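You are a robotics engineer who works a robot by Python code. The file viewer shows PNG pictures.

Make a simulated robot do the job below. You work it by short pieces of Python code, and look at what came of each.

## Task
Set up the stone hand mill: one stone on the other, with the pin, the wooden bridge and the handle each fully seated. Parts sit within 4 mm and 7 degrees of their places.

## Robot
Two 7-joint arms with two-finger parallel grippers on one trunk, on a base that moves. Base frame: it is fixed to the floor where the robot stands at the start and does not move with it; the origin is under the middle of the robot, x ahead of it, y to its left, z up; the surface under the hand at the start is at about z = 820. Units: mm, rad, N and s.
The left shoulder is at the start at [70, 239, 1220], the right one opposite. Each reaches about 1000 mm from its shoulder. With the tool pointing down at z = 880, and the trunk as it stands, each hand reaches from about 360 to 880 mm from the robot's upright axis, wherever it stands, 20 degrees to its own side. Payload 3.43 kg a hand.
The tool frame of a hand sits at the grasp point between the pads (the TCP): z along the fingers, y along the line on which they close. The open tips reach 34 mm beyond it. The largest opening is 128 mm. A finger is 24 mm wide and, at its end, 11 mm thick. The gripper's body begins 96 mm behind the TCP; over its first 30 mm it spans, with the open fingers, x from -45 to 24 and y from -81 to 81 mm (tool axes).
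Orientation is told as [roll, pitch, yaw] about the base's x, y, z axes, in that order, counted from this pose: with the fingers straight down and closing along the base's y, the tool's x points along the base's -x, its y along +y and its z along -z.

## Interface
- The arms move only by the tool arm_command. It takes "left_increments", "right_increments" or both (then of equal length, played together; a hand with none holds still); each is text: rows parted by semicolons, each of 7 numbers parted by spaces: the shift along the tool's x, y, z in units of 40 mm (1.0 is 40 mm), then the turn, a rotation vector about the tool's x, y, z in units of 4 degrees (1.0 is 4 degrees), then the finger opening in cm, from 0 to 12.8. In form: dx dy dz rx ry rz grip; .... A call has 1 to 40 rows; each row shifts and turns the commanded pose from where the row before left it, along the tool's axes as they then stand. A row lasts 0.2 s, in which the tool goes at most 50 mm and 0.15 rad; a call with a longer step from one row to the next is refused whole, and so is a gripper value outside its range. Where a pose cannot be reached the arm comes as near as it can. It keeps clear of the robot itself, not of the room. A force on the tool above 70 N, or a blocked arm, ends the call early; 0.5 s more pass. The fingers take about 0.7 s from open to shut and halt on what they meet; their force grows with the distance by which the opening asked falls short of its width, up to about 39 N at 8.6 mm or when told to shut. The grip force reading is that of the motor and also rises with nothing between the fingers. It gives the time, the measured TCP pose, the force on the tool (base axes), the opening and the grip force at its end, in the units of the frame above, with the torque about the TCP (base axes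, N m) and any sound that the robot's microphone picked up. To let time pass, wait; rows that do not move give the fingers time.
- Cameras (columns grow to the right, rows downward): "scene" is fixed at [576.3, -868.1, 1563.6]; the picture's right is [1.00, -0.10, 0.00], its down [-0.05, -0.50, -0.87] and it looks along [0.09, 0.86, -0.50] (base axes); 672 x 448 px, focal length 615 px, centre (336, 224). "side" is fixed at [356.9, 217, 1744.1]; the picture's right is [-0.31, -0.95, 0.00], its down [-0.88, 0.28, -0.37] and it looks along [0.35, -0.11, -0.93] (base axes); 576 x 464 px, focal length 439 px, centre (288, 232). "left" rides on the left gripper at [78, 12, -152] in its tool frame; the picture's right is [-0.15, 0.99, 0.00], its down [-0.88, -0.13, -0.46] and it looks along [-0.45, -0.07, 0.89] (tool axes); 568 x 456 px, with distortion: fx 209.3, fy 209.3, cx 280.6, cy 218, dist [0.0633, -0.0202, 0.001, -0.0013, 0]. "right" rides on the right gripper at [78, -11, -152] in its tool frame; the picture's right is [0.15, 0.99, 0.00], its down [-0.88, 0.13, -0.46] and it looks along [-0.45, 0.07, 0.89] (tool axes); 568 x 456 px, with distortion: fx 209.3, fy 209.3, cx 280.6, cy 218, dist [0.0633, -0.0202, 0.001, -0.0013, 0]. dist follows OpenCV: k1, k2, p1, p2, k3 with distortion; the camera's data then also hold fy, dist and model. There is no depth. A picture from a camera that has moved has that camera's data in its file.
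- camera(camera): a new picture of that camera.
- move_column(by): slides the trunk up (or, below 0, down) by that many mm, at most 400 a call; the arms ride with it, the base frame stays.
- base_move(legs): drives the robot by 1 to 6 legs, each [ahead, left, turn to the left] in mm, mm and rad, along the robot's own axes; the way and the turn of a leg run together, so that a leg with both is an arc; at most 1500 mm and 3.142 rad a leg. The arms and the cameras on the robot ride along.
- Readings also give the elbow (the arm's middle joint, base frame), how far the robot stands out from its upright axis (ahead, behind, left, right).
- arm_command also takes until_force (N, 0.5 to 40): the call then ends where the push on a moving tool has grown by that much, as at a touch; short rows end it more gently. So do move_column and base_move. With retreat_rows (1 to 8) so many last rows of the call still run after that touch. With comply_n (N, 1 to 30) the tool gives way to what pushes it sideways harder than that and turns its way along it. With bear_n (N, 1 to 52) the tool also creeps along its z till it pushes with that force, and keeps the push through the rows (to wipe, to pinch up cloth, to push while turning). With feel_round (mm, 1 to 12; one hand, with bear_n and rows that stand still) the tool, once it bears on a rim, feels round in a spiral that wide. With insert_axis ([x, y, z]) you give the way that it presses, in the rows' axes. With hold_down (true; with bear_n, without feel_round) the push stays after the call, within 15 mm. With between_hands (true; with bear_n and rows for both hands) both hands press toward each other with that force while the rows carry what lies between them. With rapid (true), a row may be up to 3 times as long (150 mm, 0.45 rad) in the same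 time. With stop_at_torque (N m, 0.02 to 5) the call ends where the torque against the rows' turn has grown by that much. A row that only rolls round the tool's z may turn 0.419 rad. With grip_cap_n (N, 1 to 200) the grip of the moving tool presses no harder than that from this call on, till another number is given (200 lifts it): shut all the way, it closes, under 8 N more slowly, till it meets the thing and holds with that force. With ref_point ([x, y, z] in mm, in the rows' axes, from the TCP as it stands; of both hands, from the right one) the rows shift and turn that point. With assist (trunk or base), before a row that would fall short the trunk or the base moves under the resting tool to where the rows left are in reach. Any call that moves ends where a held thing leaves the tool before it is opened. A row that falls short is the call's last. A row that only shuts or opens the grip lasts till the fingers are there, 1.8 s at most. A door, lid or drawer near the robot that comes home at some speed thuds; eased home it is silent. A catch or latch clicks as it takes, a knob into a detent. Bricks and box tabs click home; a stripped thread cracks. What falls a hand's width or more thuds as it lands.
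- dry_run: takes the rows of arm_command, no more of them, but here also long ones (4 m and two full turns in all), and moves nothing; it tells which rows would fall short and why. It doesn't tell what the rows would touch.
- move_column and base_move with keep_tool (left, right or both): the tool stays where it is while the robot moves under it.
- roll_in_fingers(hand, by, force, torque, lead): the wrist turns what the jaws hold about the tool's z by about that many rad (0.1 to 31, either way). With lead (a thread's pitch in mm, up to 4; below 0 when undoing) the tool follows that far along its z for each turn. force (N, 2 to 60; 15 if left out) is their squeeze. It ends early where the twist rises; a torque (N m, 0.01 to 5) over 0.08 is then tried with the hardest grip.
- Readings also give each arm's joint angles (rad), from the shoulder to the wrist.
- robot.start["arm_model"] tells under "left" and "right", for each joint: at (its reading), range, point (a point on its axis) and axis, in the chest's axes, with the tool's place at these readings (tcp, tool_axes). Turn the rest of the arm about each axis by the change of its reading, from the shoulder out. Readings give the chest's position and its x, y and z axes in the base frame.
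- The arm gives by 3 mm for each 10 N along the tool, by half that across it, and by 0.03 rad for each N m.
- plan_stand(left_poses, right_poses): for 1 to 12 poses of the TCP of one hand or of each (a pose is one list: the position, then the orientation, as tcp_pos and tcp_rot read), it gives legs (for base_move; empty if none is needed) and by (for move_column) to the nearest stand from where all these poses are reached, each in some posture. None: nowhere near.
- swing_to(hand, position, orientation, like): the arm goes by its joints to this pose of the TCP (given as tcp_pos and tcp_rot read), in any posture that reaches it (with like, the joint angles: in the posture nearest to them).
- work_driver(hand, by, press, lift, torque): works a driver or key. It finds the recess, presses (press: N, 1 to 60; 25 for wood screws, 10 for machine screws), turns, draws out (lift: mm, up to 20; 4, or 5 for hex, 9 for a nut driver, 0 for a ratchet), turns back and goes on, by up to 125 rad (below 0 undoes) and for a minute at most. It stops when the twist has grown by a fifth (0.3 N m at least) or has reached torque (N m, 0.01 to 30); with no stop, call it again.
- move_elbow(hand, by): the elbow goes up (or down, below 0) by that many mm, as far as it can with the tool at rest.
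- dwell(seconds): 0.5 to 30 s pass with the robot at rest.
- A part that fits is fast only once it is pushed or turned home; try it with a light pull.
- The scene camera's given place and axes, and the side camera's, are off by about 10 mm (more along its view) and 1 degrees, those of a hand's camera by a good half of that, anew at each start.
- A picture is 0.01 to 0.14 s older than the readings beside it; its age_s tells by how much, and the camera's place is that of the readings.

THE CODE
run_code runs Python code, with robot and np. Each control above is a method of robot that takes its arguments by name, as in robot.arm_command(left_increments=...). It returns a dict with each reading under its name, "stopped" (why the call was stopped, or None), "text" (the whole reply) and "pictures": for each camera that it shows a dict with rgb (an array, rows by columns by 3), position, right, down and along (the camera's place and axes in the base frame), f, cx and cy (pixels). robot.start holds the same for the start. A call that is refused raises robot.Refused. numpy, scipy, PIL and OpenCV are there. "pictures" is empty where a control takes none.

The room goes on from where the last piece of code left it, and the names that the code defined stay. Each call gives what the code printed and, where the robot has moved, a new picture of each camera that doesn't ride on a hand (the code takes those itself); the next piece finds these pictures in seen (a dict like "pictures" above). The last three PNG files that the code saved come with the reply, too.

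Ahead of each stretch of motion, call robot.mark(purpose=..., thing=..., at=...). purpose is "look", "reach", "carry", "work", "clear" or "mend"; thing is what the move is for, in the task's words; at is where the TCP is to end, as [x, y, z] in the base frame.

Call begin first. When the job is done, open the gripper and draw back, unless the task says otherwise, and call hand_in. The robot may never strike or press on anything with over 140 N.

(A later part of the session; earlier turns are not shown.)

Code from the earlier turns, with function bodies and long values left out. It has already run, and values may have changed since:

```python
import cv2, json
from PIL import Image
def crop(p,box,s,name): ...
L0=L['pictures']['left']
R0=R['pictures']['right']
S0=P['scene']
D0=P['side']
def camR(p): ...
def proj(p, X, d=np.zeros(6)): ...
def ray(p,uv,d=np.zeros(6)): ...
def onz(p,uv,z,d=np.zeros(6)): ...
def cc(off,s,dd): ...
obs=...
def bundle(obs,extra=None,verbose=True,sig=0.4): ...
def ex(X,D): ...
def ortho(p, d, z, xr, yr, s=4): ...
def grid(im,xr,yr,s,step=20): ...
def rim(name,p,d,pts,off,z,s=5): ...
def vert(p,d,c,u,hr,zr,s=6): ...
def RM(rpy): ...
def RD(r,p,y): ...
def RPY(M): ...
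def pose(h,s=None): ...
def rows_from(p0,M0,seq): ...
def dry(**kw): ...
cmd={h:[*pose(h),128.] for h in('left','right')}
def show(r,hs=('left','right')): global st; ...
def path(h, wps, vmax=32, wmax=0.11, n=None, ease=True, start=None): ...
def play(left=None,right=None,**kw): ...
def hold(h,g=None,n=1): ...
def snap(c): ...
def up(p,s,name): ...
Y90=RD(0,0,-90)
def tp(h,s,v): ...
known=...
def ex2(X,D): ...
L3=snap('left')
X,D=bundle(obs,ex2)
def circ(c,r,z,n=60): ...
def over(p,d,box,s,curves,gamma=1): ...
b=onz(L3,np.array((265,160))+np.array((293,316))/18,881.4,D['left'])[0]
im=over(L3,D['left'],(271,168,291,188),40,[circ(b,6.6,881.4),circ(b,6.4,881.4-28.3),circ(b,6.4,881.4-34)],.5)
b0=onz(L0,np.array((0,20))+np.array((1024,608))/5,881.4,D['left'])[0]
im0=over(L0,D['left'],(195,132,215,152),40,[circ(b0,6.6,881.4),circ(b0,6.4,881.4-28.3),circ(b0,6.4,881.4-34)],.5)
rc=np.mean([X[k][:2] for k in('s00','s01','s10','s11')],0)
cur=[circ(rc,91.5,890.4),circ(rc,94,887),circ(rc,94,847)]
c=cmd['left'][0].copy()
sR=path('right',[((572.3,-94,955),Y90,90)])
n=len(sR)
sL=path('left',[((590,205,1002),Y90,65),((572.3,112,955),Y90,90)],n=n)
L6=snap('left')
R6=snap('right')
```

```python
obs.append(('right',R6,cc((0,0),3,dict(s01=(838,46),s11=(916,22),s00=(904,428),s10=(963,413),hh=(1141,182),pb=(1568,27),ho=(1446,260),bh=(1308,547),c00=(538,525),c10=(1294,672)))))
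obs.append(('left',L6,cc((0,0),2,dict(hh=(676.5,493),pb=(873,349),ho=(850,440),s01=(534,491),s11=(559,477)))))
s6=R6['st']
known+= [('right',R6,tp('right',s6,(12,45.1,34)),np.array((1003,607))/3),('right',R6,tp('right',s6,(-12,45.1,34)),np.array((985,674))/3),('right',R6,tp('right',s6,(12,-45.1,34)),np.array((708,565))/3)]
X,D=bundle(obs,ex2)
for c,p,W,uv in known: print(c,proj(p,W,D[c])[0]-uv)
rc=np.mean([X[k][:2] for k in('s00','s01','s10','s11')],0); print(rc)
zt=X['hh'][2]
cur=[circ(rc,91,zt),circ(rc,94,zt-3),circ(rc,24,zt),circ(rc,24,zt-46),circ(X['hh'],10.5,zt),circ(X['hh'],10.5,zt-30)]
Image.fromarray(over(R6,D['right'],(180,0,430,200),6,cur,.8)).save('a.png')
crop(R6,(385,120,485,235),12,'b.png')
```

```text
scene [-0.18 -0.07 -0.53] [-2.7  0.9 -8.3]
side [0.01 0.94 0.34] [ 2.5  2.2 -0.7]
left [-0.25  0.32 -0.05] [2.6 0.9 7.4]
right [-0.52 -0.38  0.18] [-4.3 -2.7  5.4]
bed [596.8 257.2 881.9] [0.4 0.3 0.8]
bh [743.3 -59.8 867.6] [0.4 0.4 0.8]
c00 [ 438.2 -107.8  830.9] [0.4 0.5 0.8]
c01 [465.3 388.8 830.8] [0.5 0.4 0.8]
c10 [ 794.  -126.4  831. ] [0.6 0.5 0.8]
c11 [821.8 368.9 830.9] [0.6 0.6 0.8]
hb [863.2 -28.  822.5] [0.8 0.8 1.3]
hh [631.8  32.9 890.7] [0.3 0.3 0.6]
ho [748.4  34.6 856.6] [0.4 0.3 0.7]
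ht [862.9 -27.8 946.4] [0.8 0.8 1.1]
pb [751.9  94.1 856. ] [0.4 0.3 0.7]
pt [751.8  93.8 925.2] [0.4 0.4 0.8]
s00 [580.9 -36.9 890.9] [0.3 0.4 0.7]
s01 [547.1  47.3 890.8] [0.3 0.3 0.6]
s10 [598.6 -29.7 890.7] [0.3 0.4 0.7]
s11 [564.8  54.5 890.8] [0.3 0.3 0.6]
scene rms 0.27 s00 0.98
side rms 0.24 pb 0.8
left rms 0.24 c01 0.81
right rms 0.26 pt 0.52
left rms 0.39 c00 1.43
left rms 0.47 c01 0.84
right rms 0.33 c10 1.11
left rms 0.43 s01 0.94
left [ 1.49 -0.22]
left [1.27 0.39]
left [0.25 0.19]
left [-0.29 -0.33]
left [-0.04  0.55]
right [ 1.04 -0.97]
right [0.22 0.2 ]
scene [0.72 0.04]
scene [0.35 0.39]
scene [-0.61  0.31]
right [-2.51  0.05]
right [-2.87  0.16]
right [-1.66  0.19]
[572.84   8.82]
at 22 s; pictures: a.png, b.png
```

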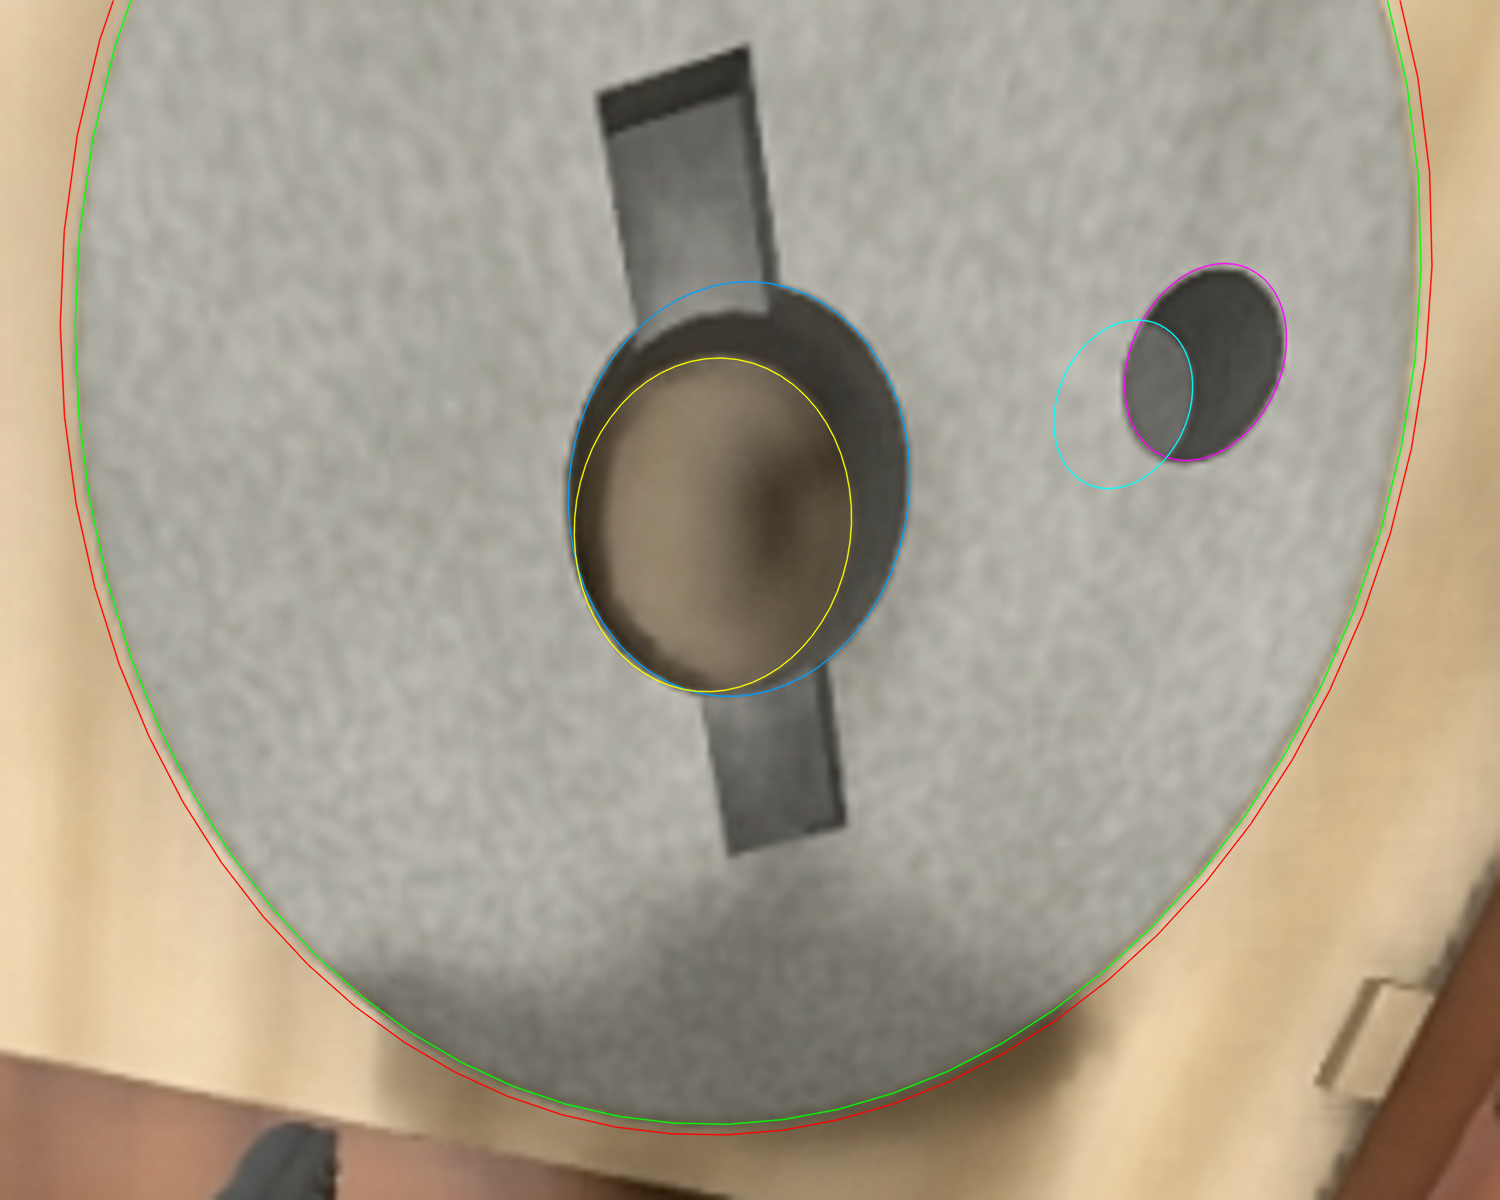

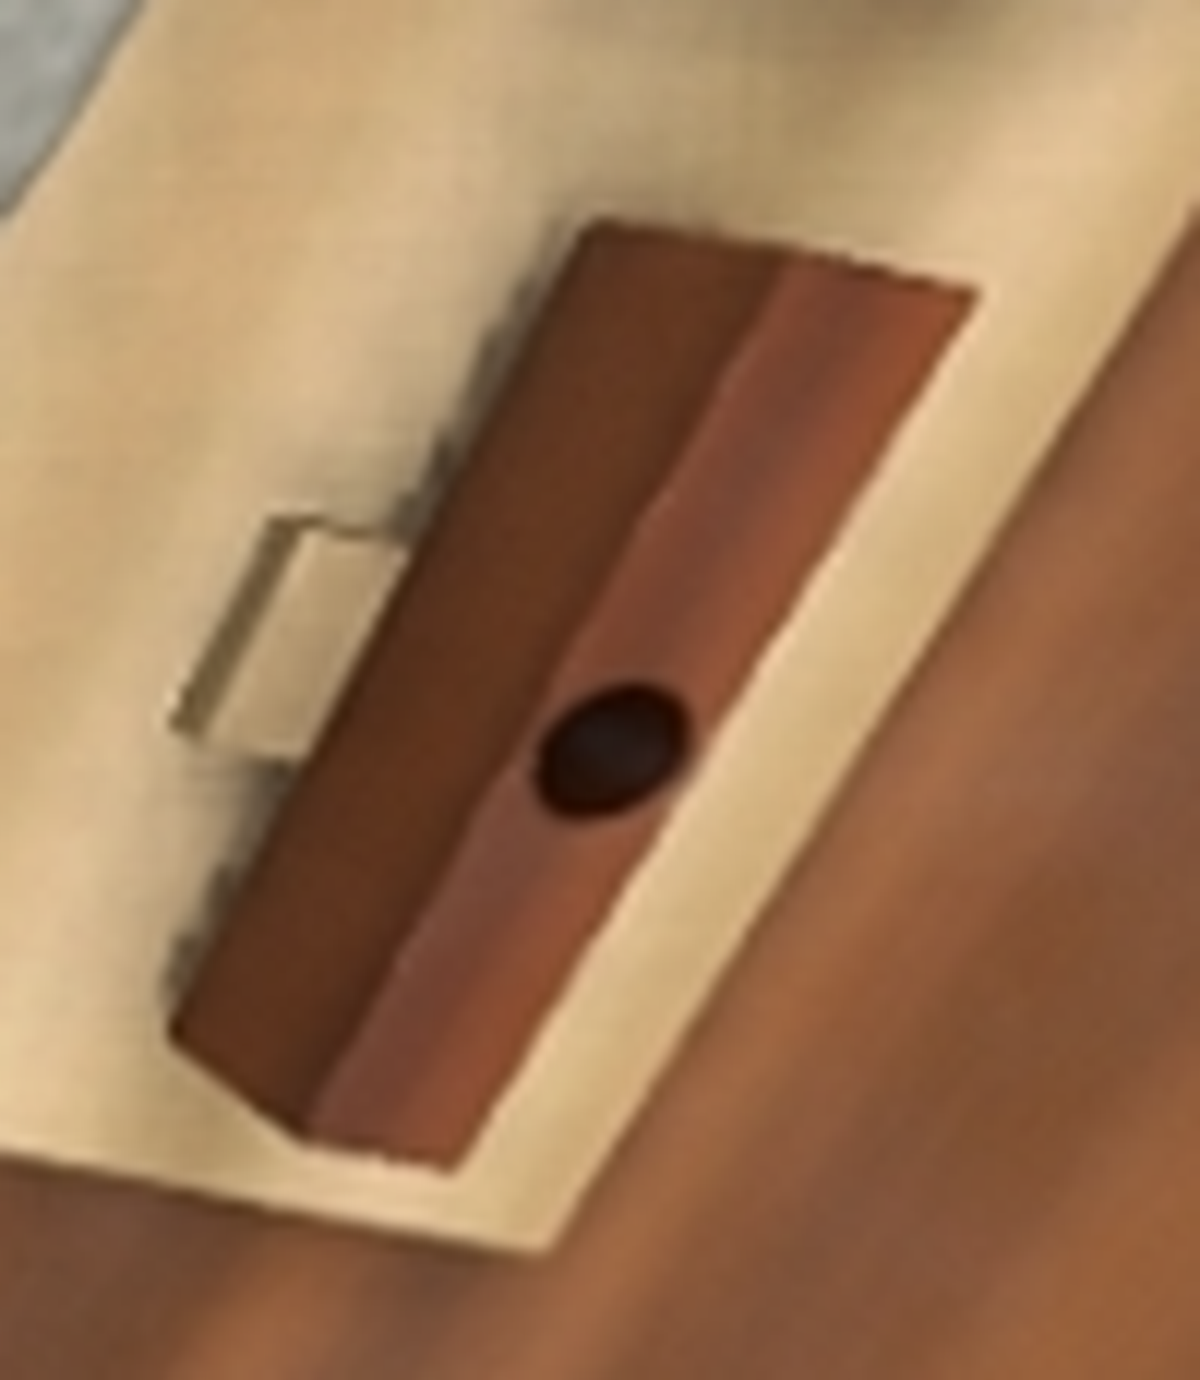

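```python
sL=path('left',[((572.3,111,895),Y90,90),((572.3,109,887.6),Y90,90),((572.3,104.3,887.6),Y90,90)],n=8)
sR=path('right',[((572.6,-94,893.6),Y90,90),((572.6,-92.5,886),Y90,90),((572.6,-87.9,886),Y90,90)],n=8)
r=play(left=sL,right=sR)
L7=snap('left'); R7=snap('right'); Image.fromarray(np.hstack([L7['rgb'],R7['rgb']])).resize((1704,684),Image.LANCZOS).save('a.png')
crop(snap('scene'),(215,250,365,385),8,'b.png')
```

```text
left [571.1 106.7 888.1] [ -0.29   0.11 -89.84] F [0.1, 0.1, 0.2] T [0.03, 0.02, 0.01] w 89.6 0.0 | cmd [572.3 104.3 887.6]
right [571.3 -87.7 888.2] [ -0.11  -0.11 -89.84] F [0.1, -0.3, 0.1] T [-0.01, -0.01, 0.01] w 90.2 0.1 | cmd [572.6 -87.9 886. ]
  > left joints allow a turn about the tool's z of: [2.618, -3.316]
  > right joints allow a turn about the tool's z of: [3.316, -2.793]
t 24.4 base [-1.8, 2.9, -0.001] chest [4.1, 0.3, 1222.2]
at 24 s; pictures: scene, side, a.png, b.png
```

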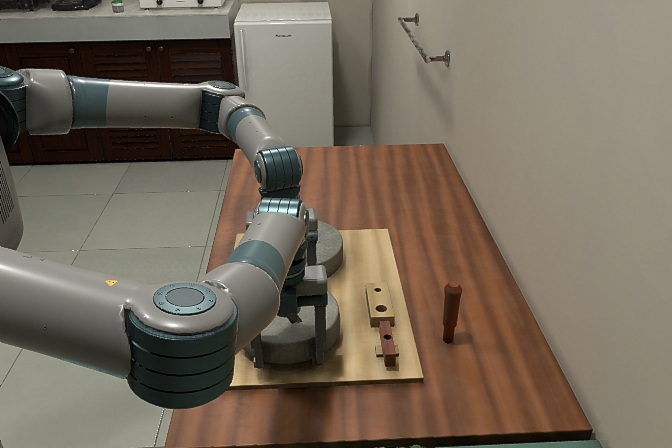

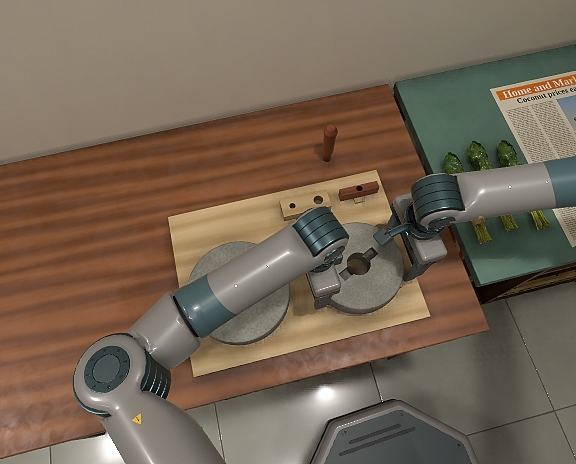

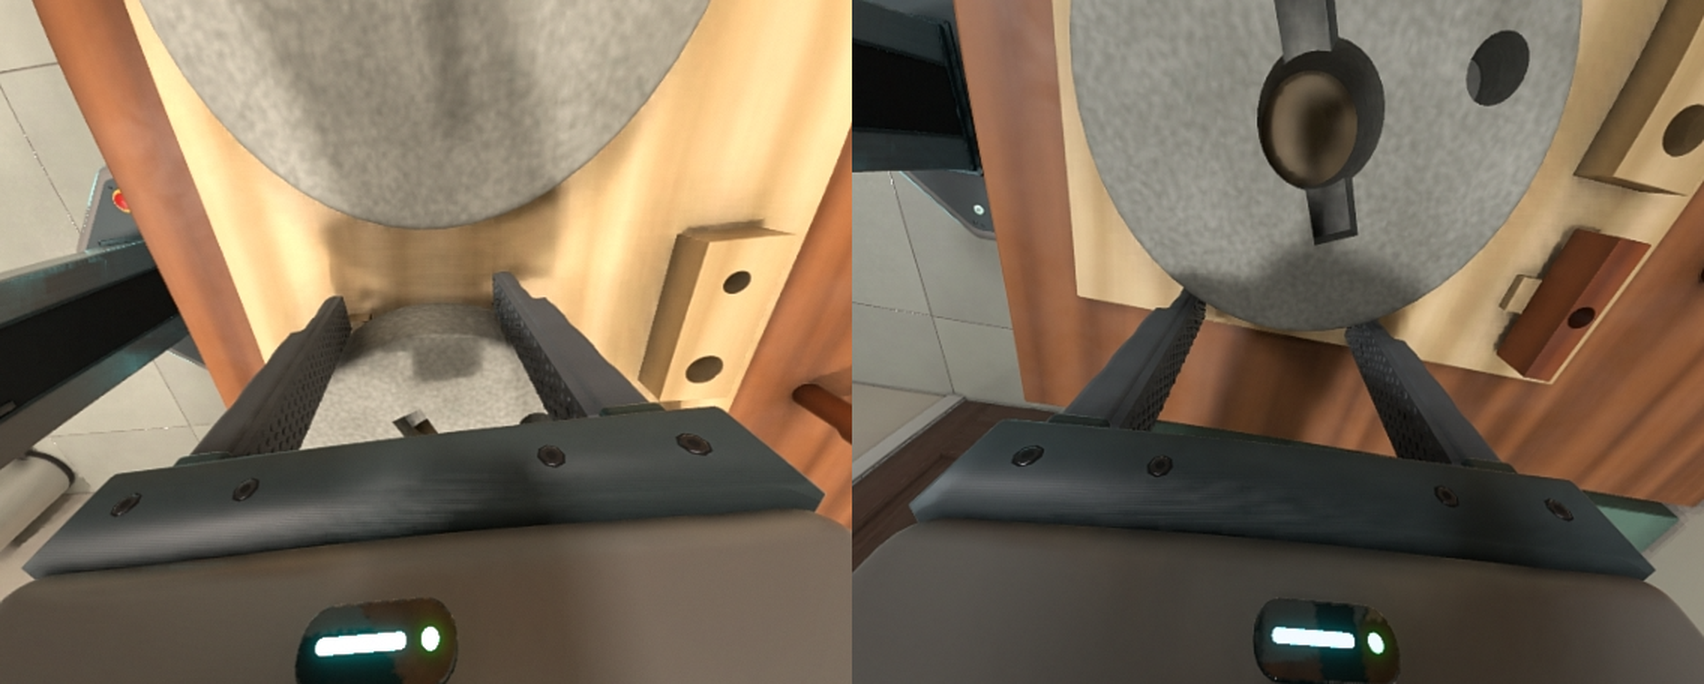

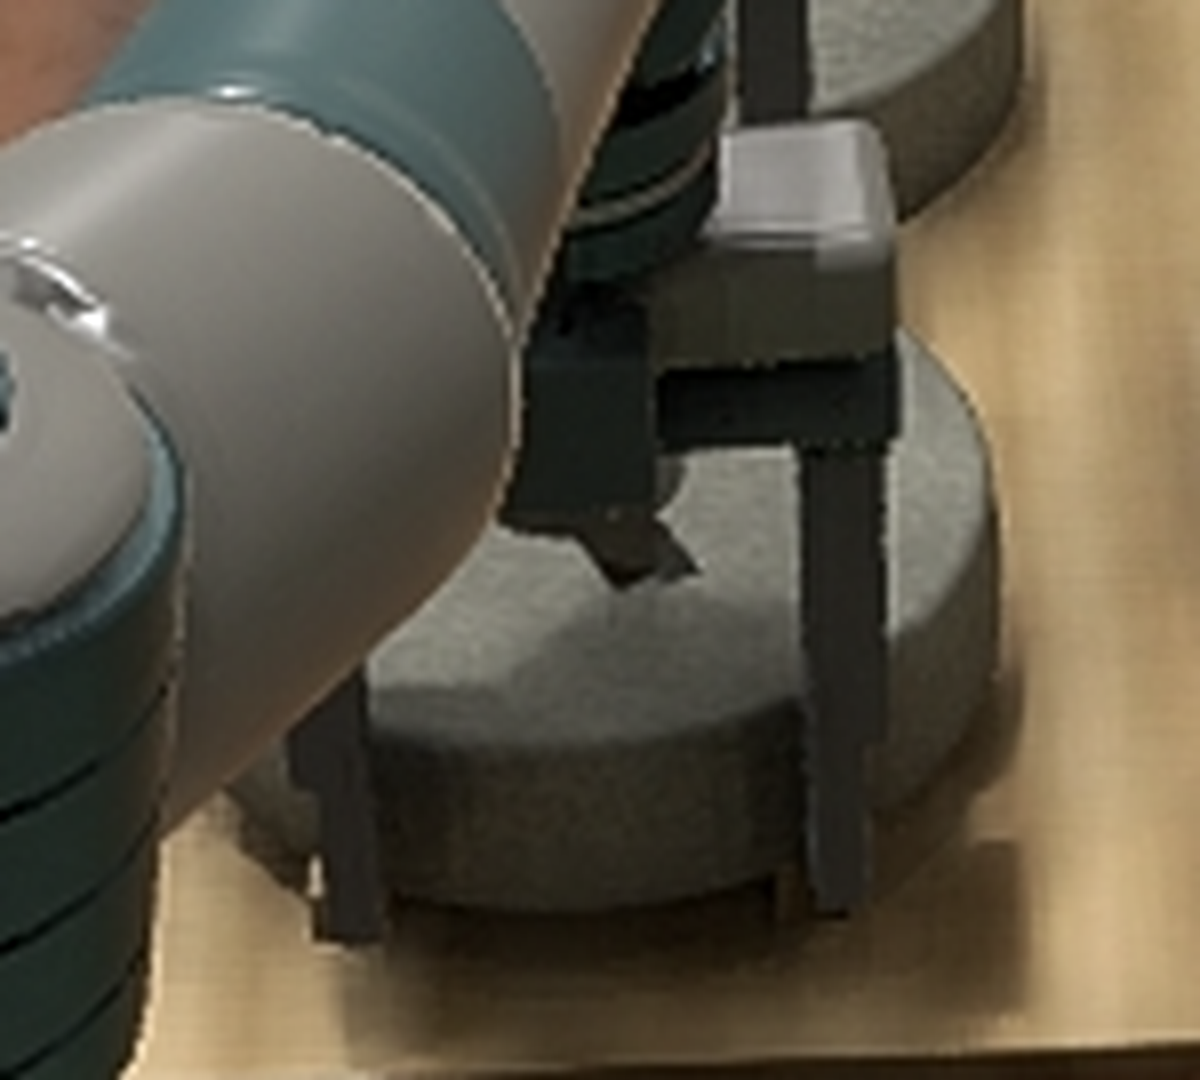

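```python
def both(deltas,g=90,**kw):
    # deltas: base-frame steps, same for both hands
    a={}
    for h in('left','right'):
        M=Y90
        a[h+'_increments']='; '.join(' '.join('%.4f'%v for v in np.r_[M.T@np.array(d,float)/40,0,0,0])+' %.2f'%(g/10) for d in deltas)
    r=robot.arm_command(**a,**kw)
    for h in('left','right'): cmd[h][0],cmd[h][1]=pose(h,r); cmd[h][2]=g
    show(r); return r
robot.mark(purpose='carry',thing='upper stone',at=[597,162,925])
r=both([(0,0,0)]*6,bear_n=45,between_hands=True,ref_point=[96,0,0])
R8=snap('right'); L8=snap('left'); Image.fromarray(np.hstack([L8['rgb'],R8['rgb']])).resize((1704,684),Image.LANCZOS).save('a.png')
```

```text
left [573.4 102.5 889.1] [ -0.34   1.83 -89.9 ] F [-1.2, 42.0, 4.5] T [0.36, 0.04, -0.28] w 90.7 2.8 | cmd [573.4 102.5 889.1]
right [572.3 -86.6 887.9] [ -0.17  -1.95 -90.01] F [-2.6, -45.1, 5.7] T [-0.3, 0.02, 0.32] w 91.1 3.9 | cmd [572.3 -86.6 887.9]
  > left joints allow a turn about the tool's z of: [2.793, -3.316]
  > right joints allow a turn about the tool's z of: [3.316, -2.793]
t 25.8 base [-1.9, 2.9, -0.001] chest [5.0, -0.7, 1222.2]
at 26 s; pictures: scene, side, a.png
```

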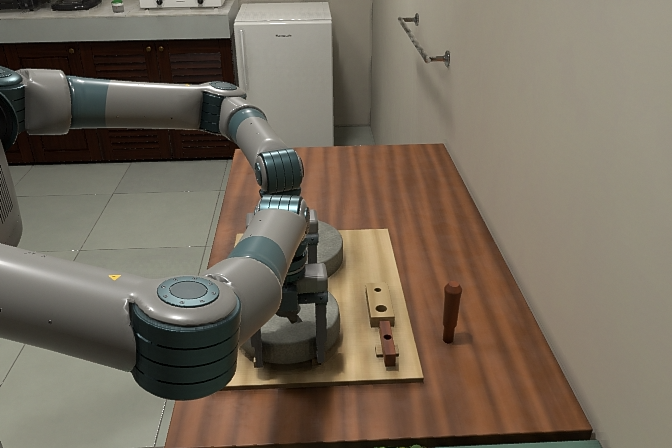

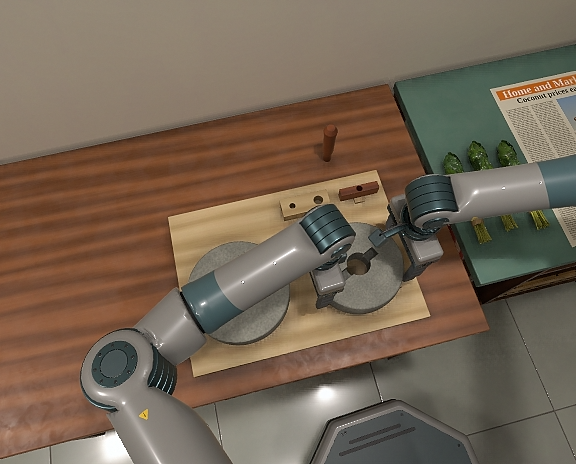

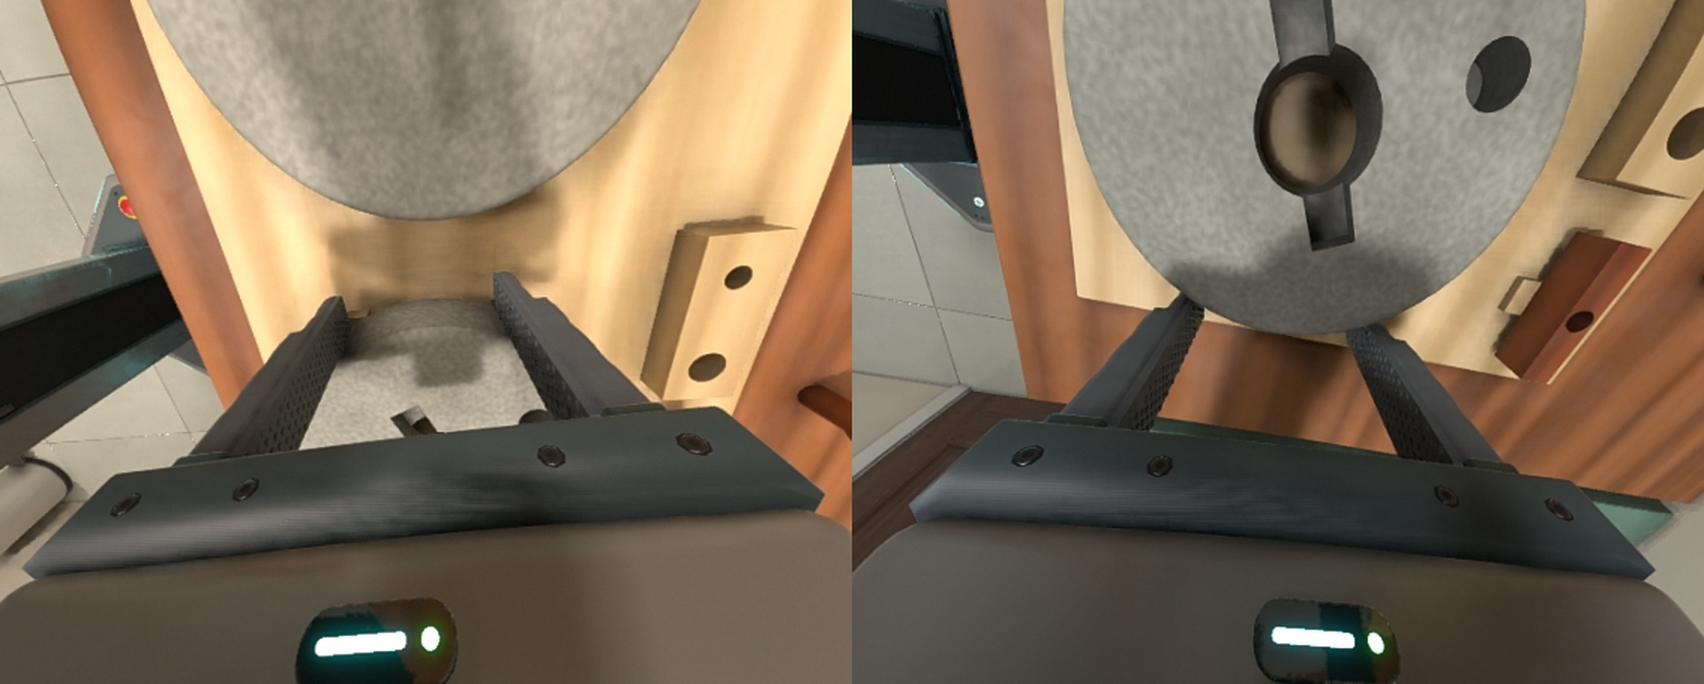

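```python
r=both([(0,0,2),(0,0,3),(0,0,4),(0,0,4),(0,0,3),(0,0,2),(0,0,0),(0,0,0)],bear_n=48,between_hands=True,ref_point=[95,0,0])
R9=snap('right'); L9=snap('left'); Image.fromarray(np.hstack([L9['rgb'],R9['rgb']])).resize((1704,684),Image.LANCZOS).save('a.png')
crop(snap('scene'),(215,250,365,385),8,'b.png')
```

```text
left [573.6 102.8 896.8] [ -0.63   2.12 -89.78] F [0.0, 46.8, -15.3] T [0.33, 0.01, -0.41] w 91.4 5.3 | cmd [573.6 102.8 896.8]
right [574.2 -85.2 895.6] [ -0.69  -2.01 -89.73] F [0.0, -47.8, -15.8] T [-0.34, 0.01, 0.41] w 91.6 6.4 | cmd [574.2 -85.2 895.6]
  > left joints allow a turn about the tool's z of: [2.793, -3.316]
  > right joints allow a turn about the tool's z of: [3.142, -2.793]
t 27.6 base [-1.8, 2.9, -0.001] chest [9.1, 0.4, 1222.8]
at 28 s; pictures: scene, side, a.png, b.png
```

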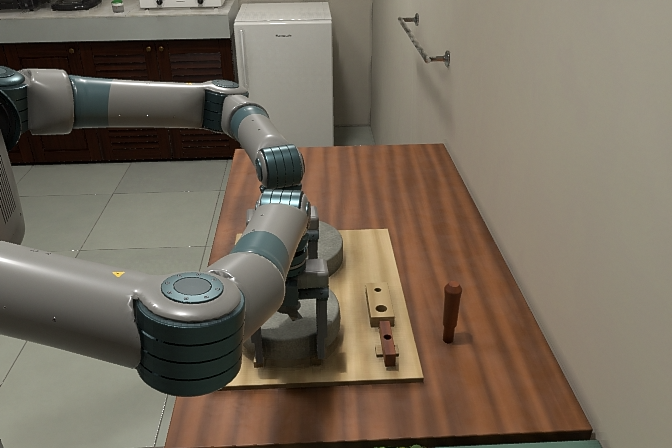

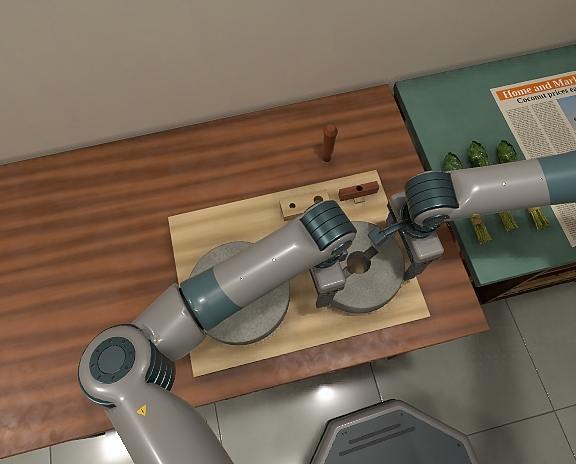

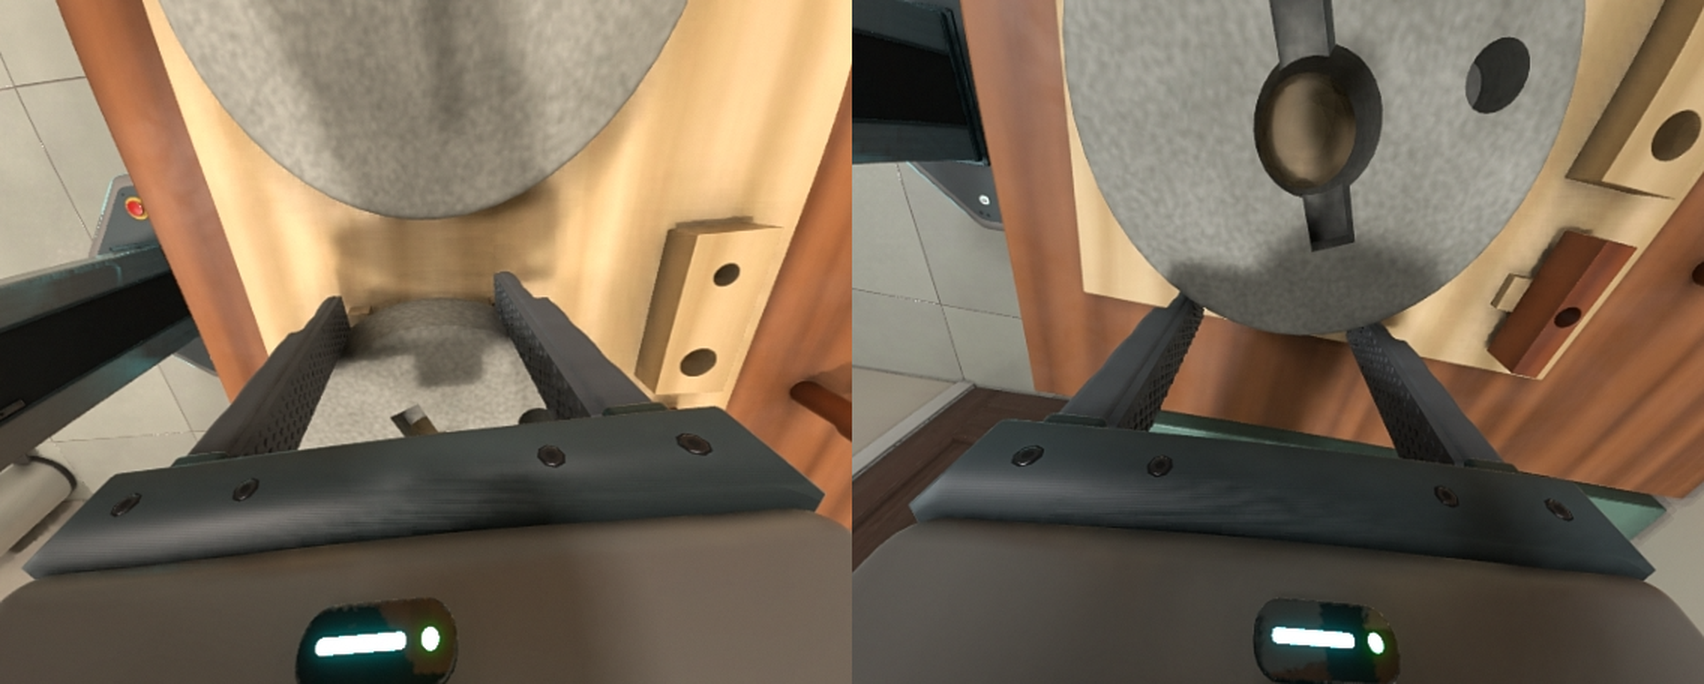

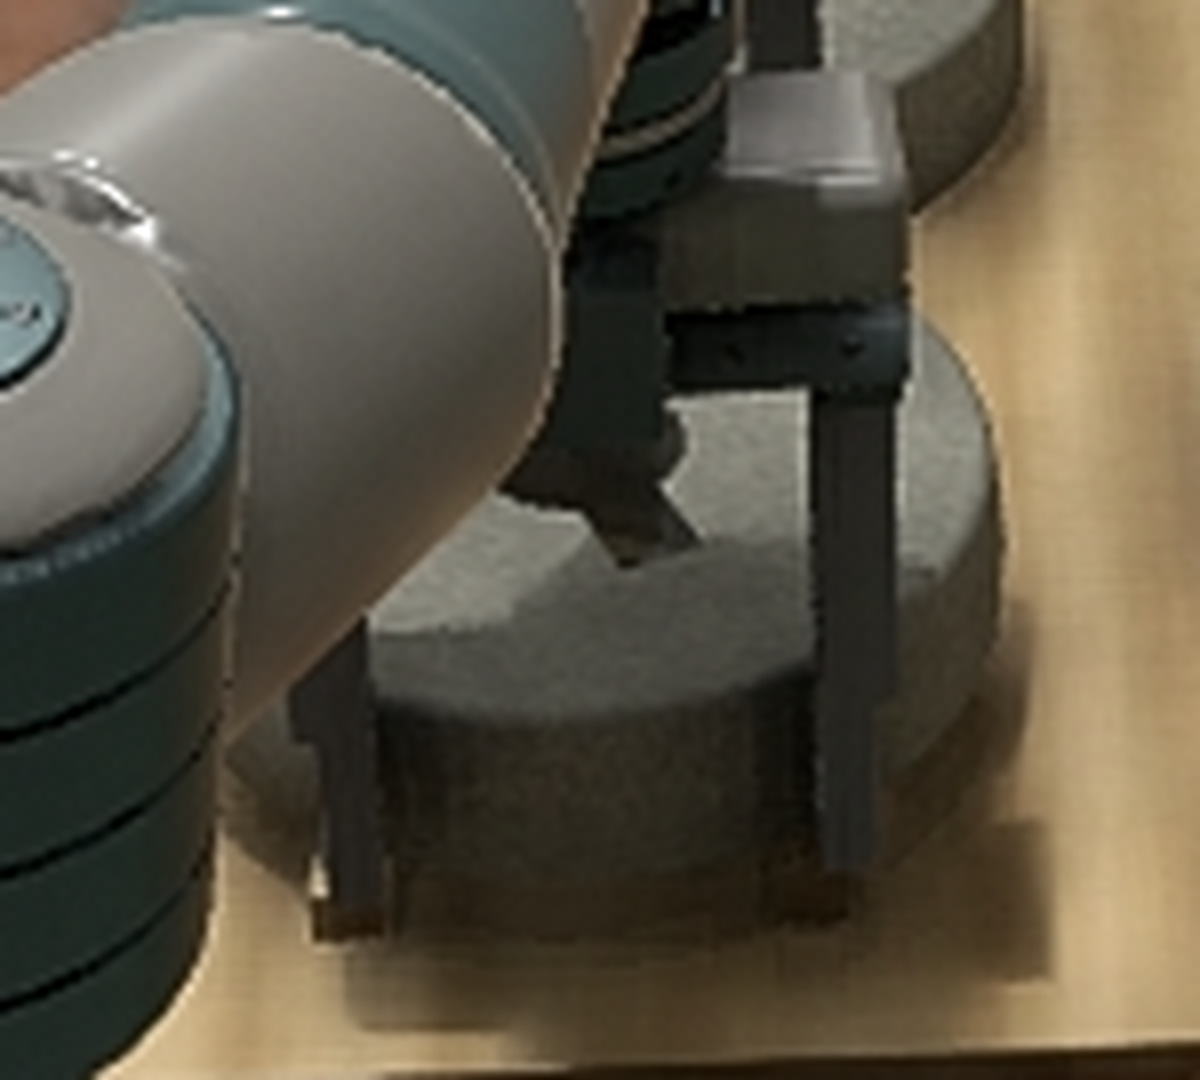

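```python
z0=np.zeros(3)
s=path('left',[((0,0,40),Y90,90),((4,40,88),Y90,90),((11,115,108),Y90,90),((22.9,248.4,108),Y90,90)],vmax=17,start=[z0,Y90,90])
Q=np.array([z0]+[q for q,_,_ in s]); dl=list(np.diff(Q,axis=0))+[z0]*2
print(len(dl)); print(Q.round(0).T)
txt='; '.join(' '.join('%.4f'%v for v in np.r_[Y90.T@d/40,0,0,0])+' 9.00' for d in dl)
t=robot.dry_run(left_increments=txt,right_increments=txt)['text']; print(t)
if 'every row is in reach' in t:
    r=both(dl,bear_n=48,between_hands=True,ref_point=[95,0,0])
    R10=snap('right'); L10=snap('left'); up(R10,3,'a.png'); up(L10,2,'b.png')
```

```text
23
[[  0.   0.   0.   0.   0.   1.   2.   4.   5.   7.   8.  10.  11.  13.  14.  16.  17.  19.  20.  21.  22.  23.]
 [  0.   0.   0.   0.   2.  10.  23.  37.  51.  66.  83. 100. 116. 133. 149. 165. 182. 198. 215. 232. 243. 248.]
 [  0.   6.  18.  34.  49.  63.  77.  87.  93.  99. 104. 107. 108. 108. 108. 108. 108. 108. 108. 108. 108. 108.]]
every row is in reach
left [ 598.1  303.5 1014.7] [ -2.86  -3.38 -89.78] F [10.4, 10.9, 0.7] T [-1.88, 1.65, -0.16] w 89.7 0.2 | cmd [ 598.1  303.5 1014.7]
right [ 592.1  218.  1014.4] [  2.58   2.98 -87.89] F [-9.8, -12.3, -0.8] T [1.86, -1.68, 1.02] w 89.9 0.0 | cmd [ 592.1  218.  1014.4]
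  > left joints allow a turn about the tool's z of: [2.269, -3.665]
  > right joints allow a turn about the tool's z of: [3.316, -2.618]
t 32.8 base [-1.8, 2.9, -0.001] chest [5.3, 3.3, 1222.4]
at 33 s; pictures: scene, side, a.png, b.png
```

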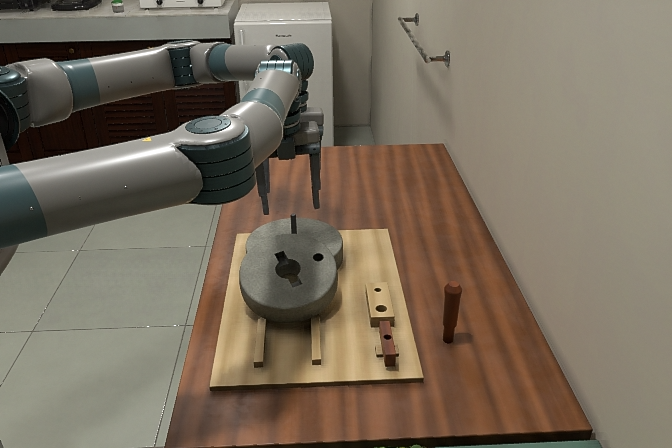

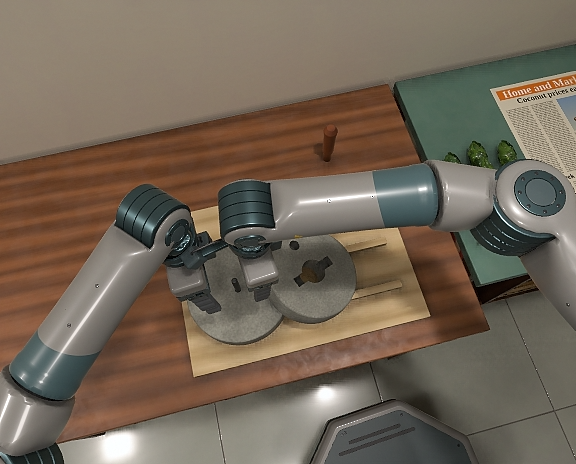

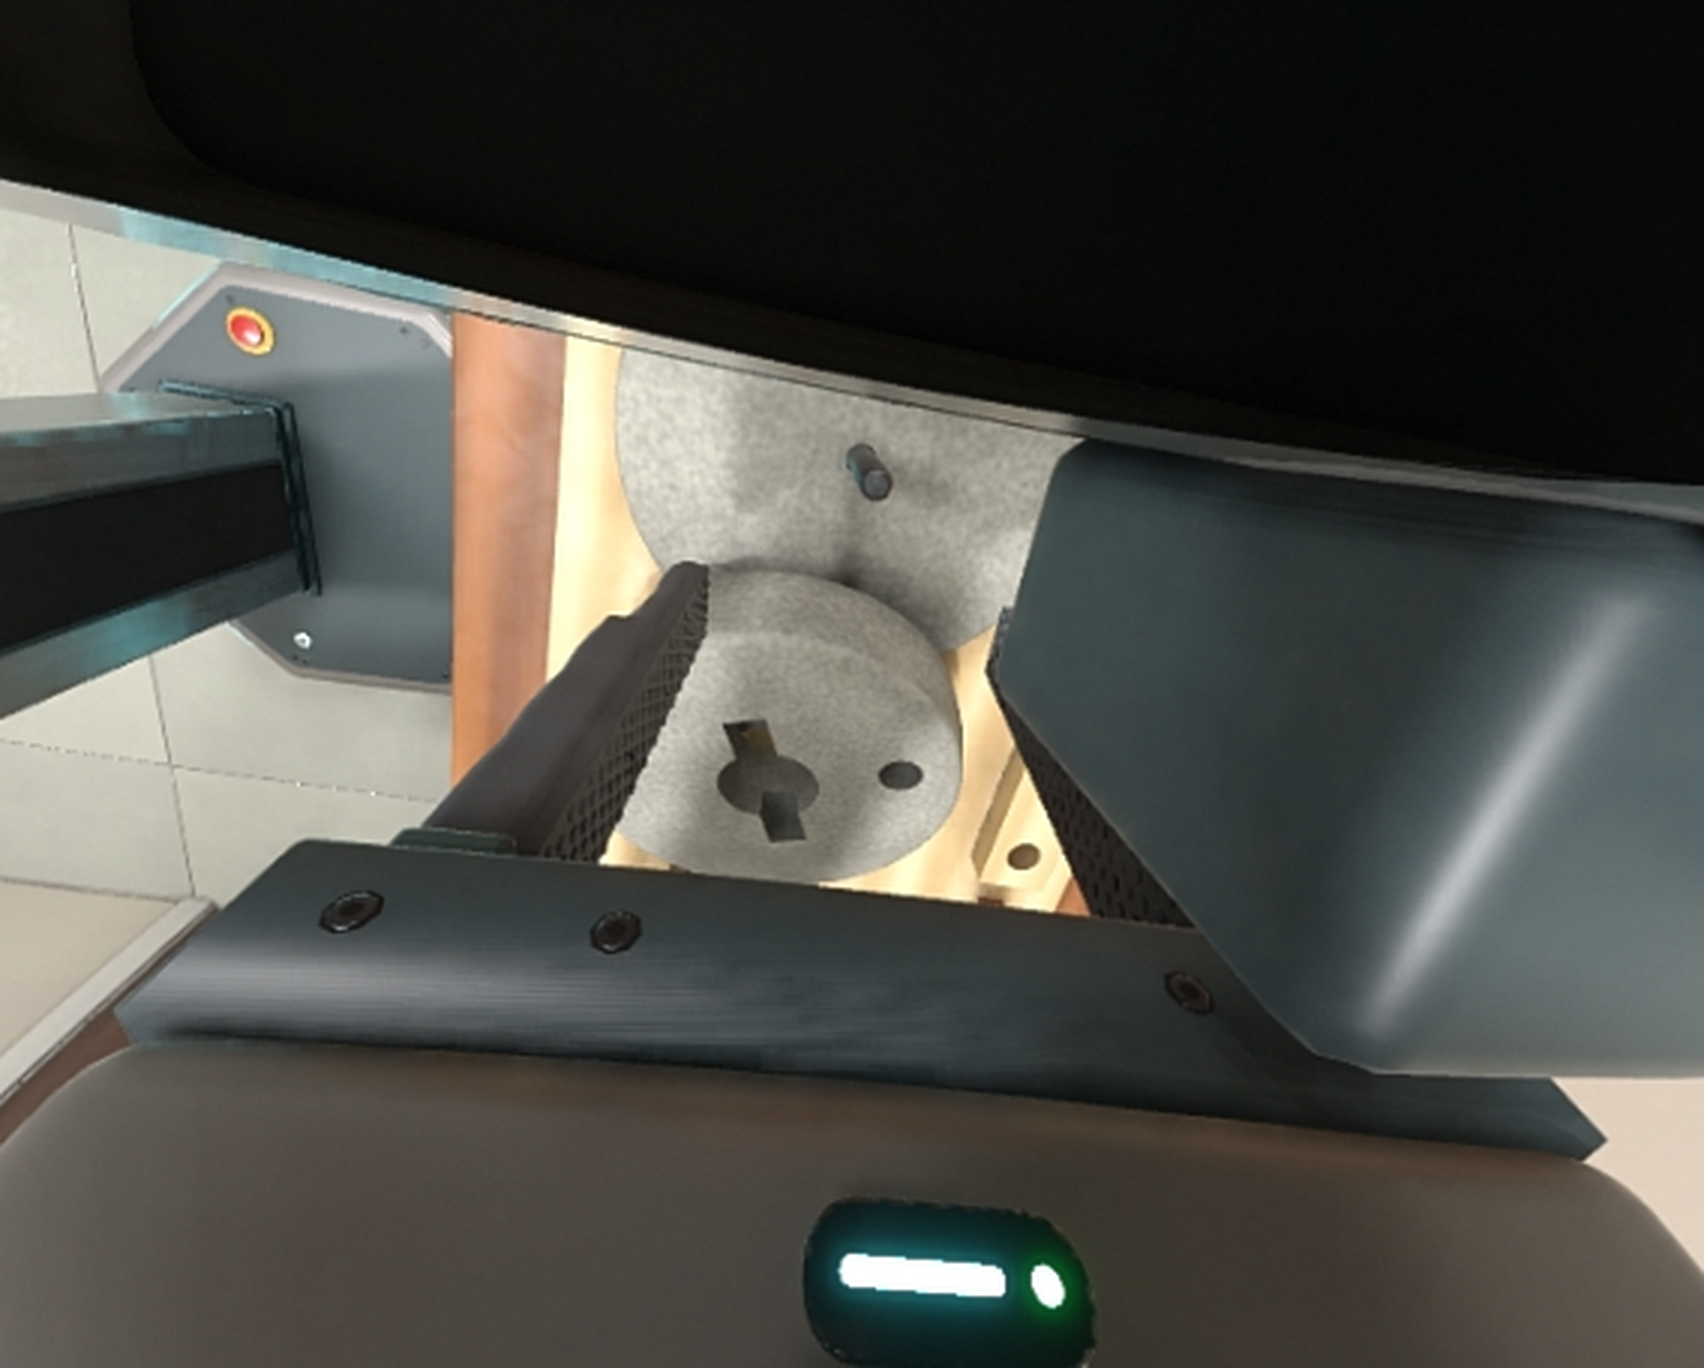

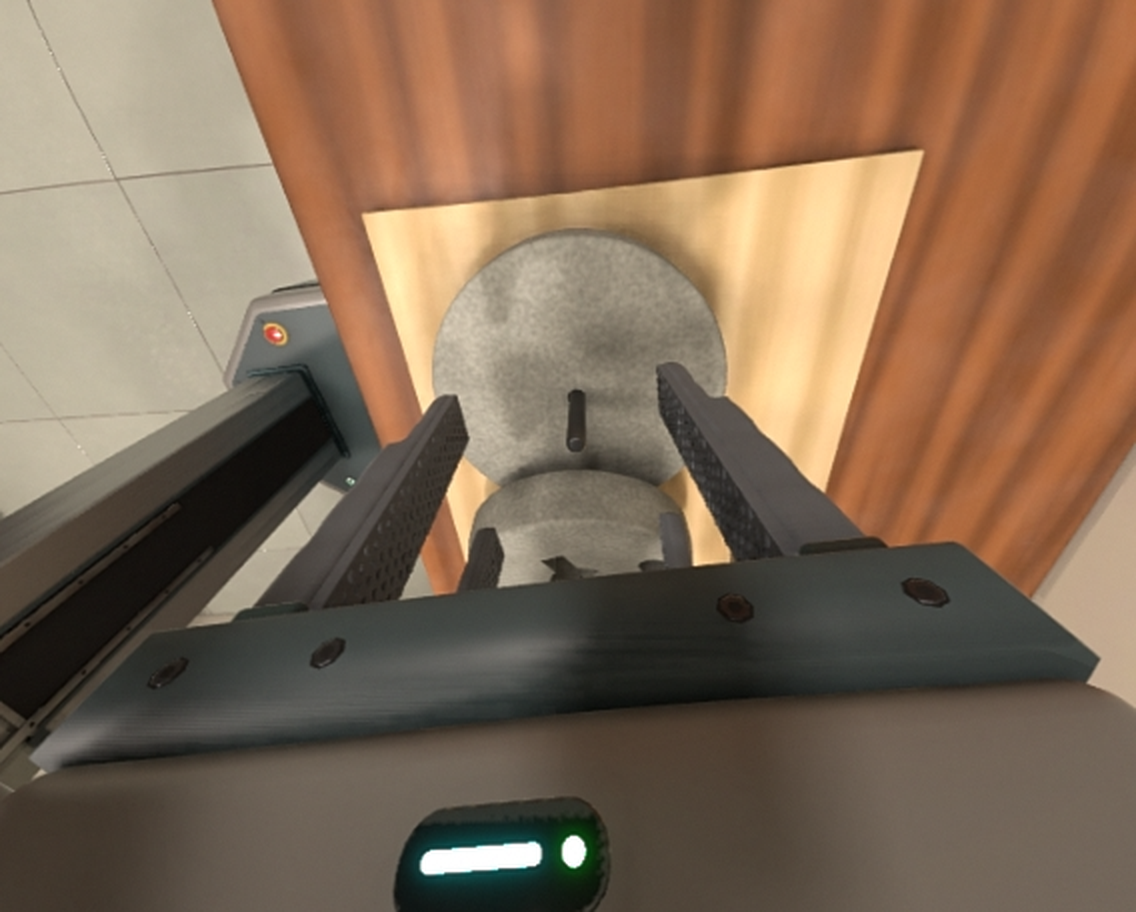

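```python
print(r['text'])
robot.mark(purpose='mend',thing='upper stone',at=[597,163,1015])
def rel(h,ds,g): return '; '.join(' '.join('%.4f'%v for v in np.r_[Y90.T@np.array(d,float)/40,0,0,0])+' %.2f'%(g/10) for d in ds)
r=robot.arm_command(left_increments=rel('left',[(0,8,0),(0,16,0),(0,16,0),(0,8,0)],90),right_increments=rel('right',[(0,-12,0),(0,-24,0),(0,-24,0),(0,-12,0)],90))
for h in('left','right'): cmd[h][0],cmd[h][1]=pose(h,r)
show(r)
R11=snap('right'); L11=snap('left'); up(R11,3,'a.png'); S11=snap('scene'); D11=snap('side'); crop(S11,(200,190,480,400),5,'b.png');crop(D11,(170,150,440,385),5,'c.png')
```

```text
clock: 32.8
left_tcp_pos: [598.1, 303.5, 1014.7]
left_tcp_rot: [-0.05, -0.059, -1.567]
left_wrist_force: [10.4, 10.9, 0.7]
left_mean force: [9.82, 10.63, 0.78]
left_wrist_torque: [-1.88, 1.65, -0.16]
left_gripper_width: 89.7
left_finger_force: 0.2
left_joint angles: [1.456, 0.876, -1.318, 1.768, 1.602, -1.733, -0.677]
left_elbow: [368.0, 547.6, 1197.8]
right_tcp_pos: [592.1, 218.0, 1014.4]
right_tcp_rot: [0.045, 0.052, -1.534]
right_wrist_force: [-9.8, -12.3, -0.8]
right_mean force: [-9.45, -10.81, -0.44]
right_wrist_torque: [1.86, -1.68, 1.02]
right_gripper_width: 89.9
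right_finger_force: 0.0
right_joint angles: [1.627, -0.199, -1.564, 1.189, -1.555, 1.524, -0.218]
right_elbow: [482.4, -125.2, 1244.2]
left joints allow a turn about the tool's z of: [2.269, -3.665]
right joints allow a turn about the tool's z of: [3.316, -2.618]
trunk travel left (down, up): [-707.0, 233.0]
robot x, y, heading: [-1.8, 2.9, -0.001]
stands out: [670.0, 299.0, 632.0, 307.0]
chest position: [5.3, 3.3, 1222.4]
chest axes: [[1.0, 0.0001, -0.0046], [-0.0001, 1.0, -0.0021], [0.0046, 0.0021, 1.0]]
left [ 596.5  345.8 1014.6] [ -0.29   0.06 -89.9 ] F [0.5, -0.2, 0.0] T [0.03, -0.02, 0.01] w 89.7 0.0 | cmd [ 596.5  345.8 1014.6]
right [ 594.7  145.  1013.4] [ -0.11  -0.23 -89.84] F [-0.2, 0.0, 0.5] T [0.02, -0.02, -0.01] w 89.9 0.1 | cmd [ 594.7  145.  1013.4]
  > left joints allow a turn about the tool's z of: [2.269, -3.665]
  > right joints allow a turn about the tool's z of: [3.142, -2.793]
t 34.9 base [-1.8, 2.9, -0.001] chest [5.2, 3.1, 1222.4]
at 35 s; pictures: scene, side, a.png, b.png, c.png
```

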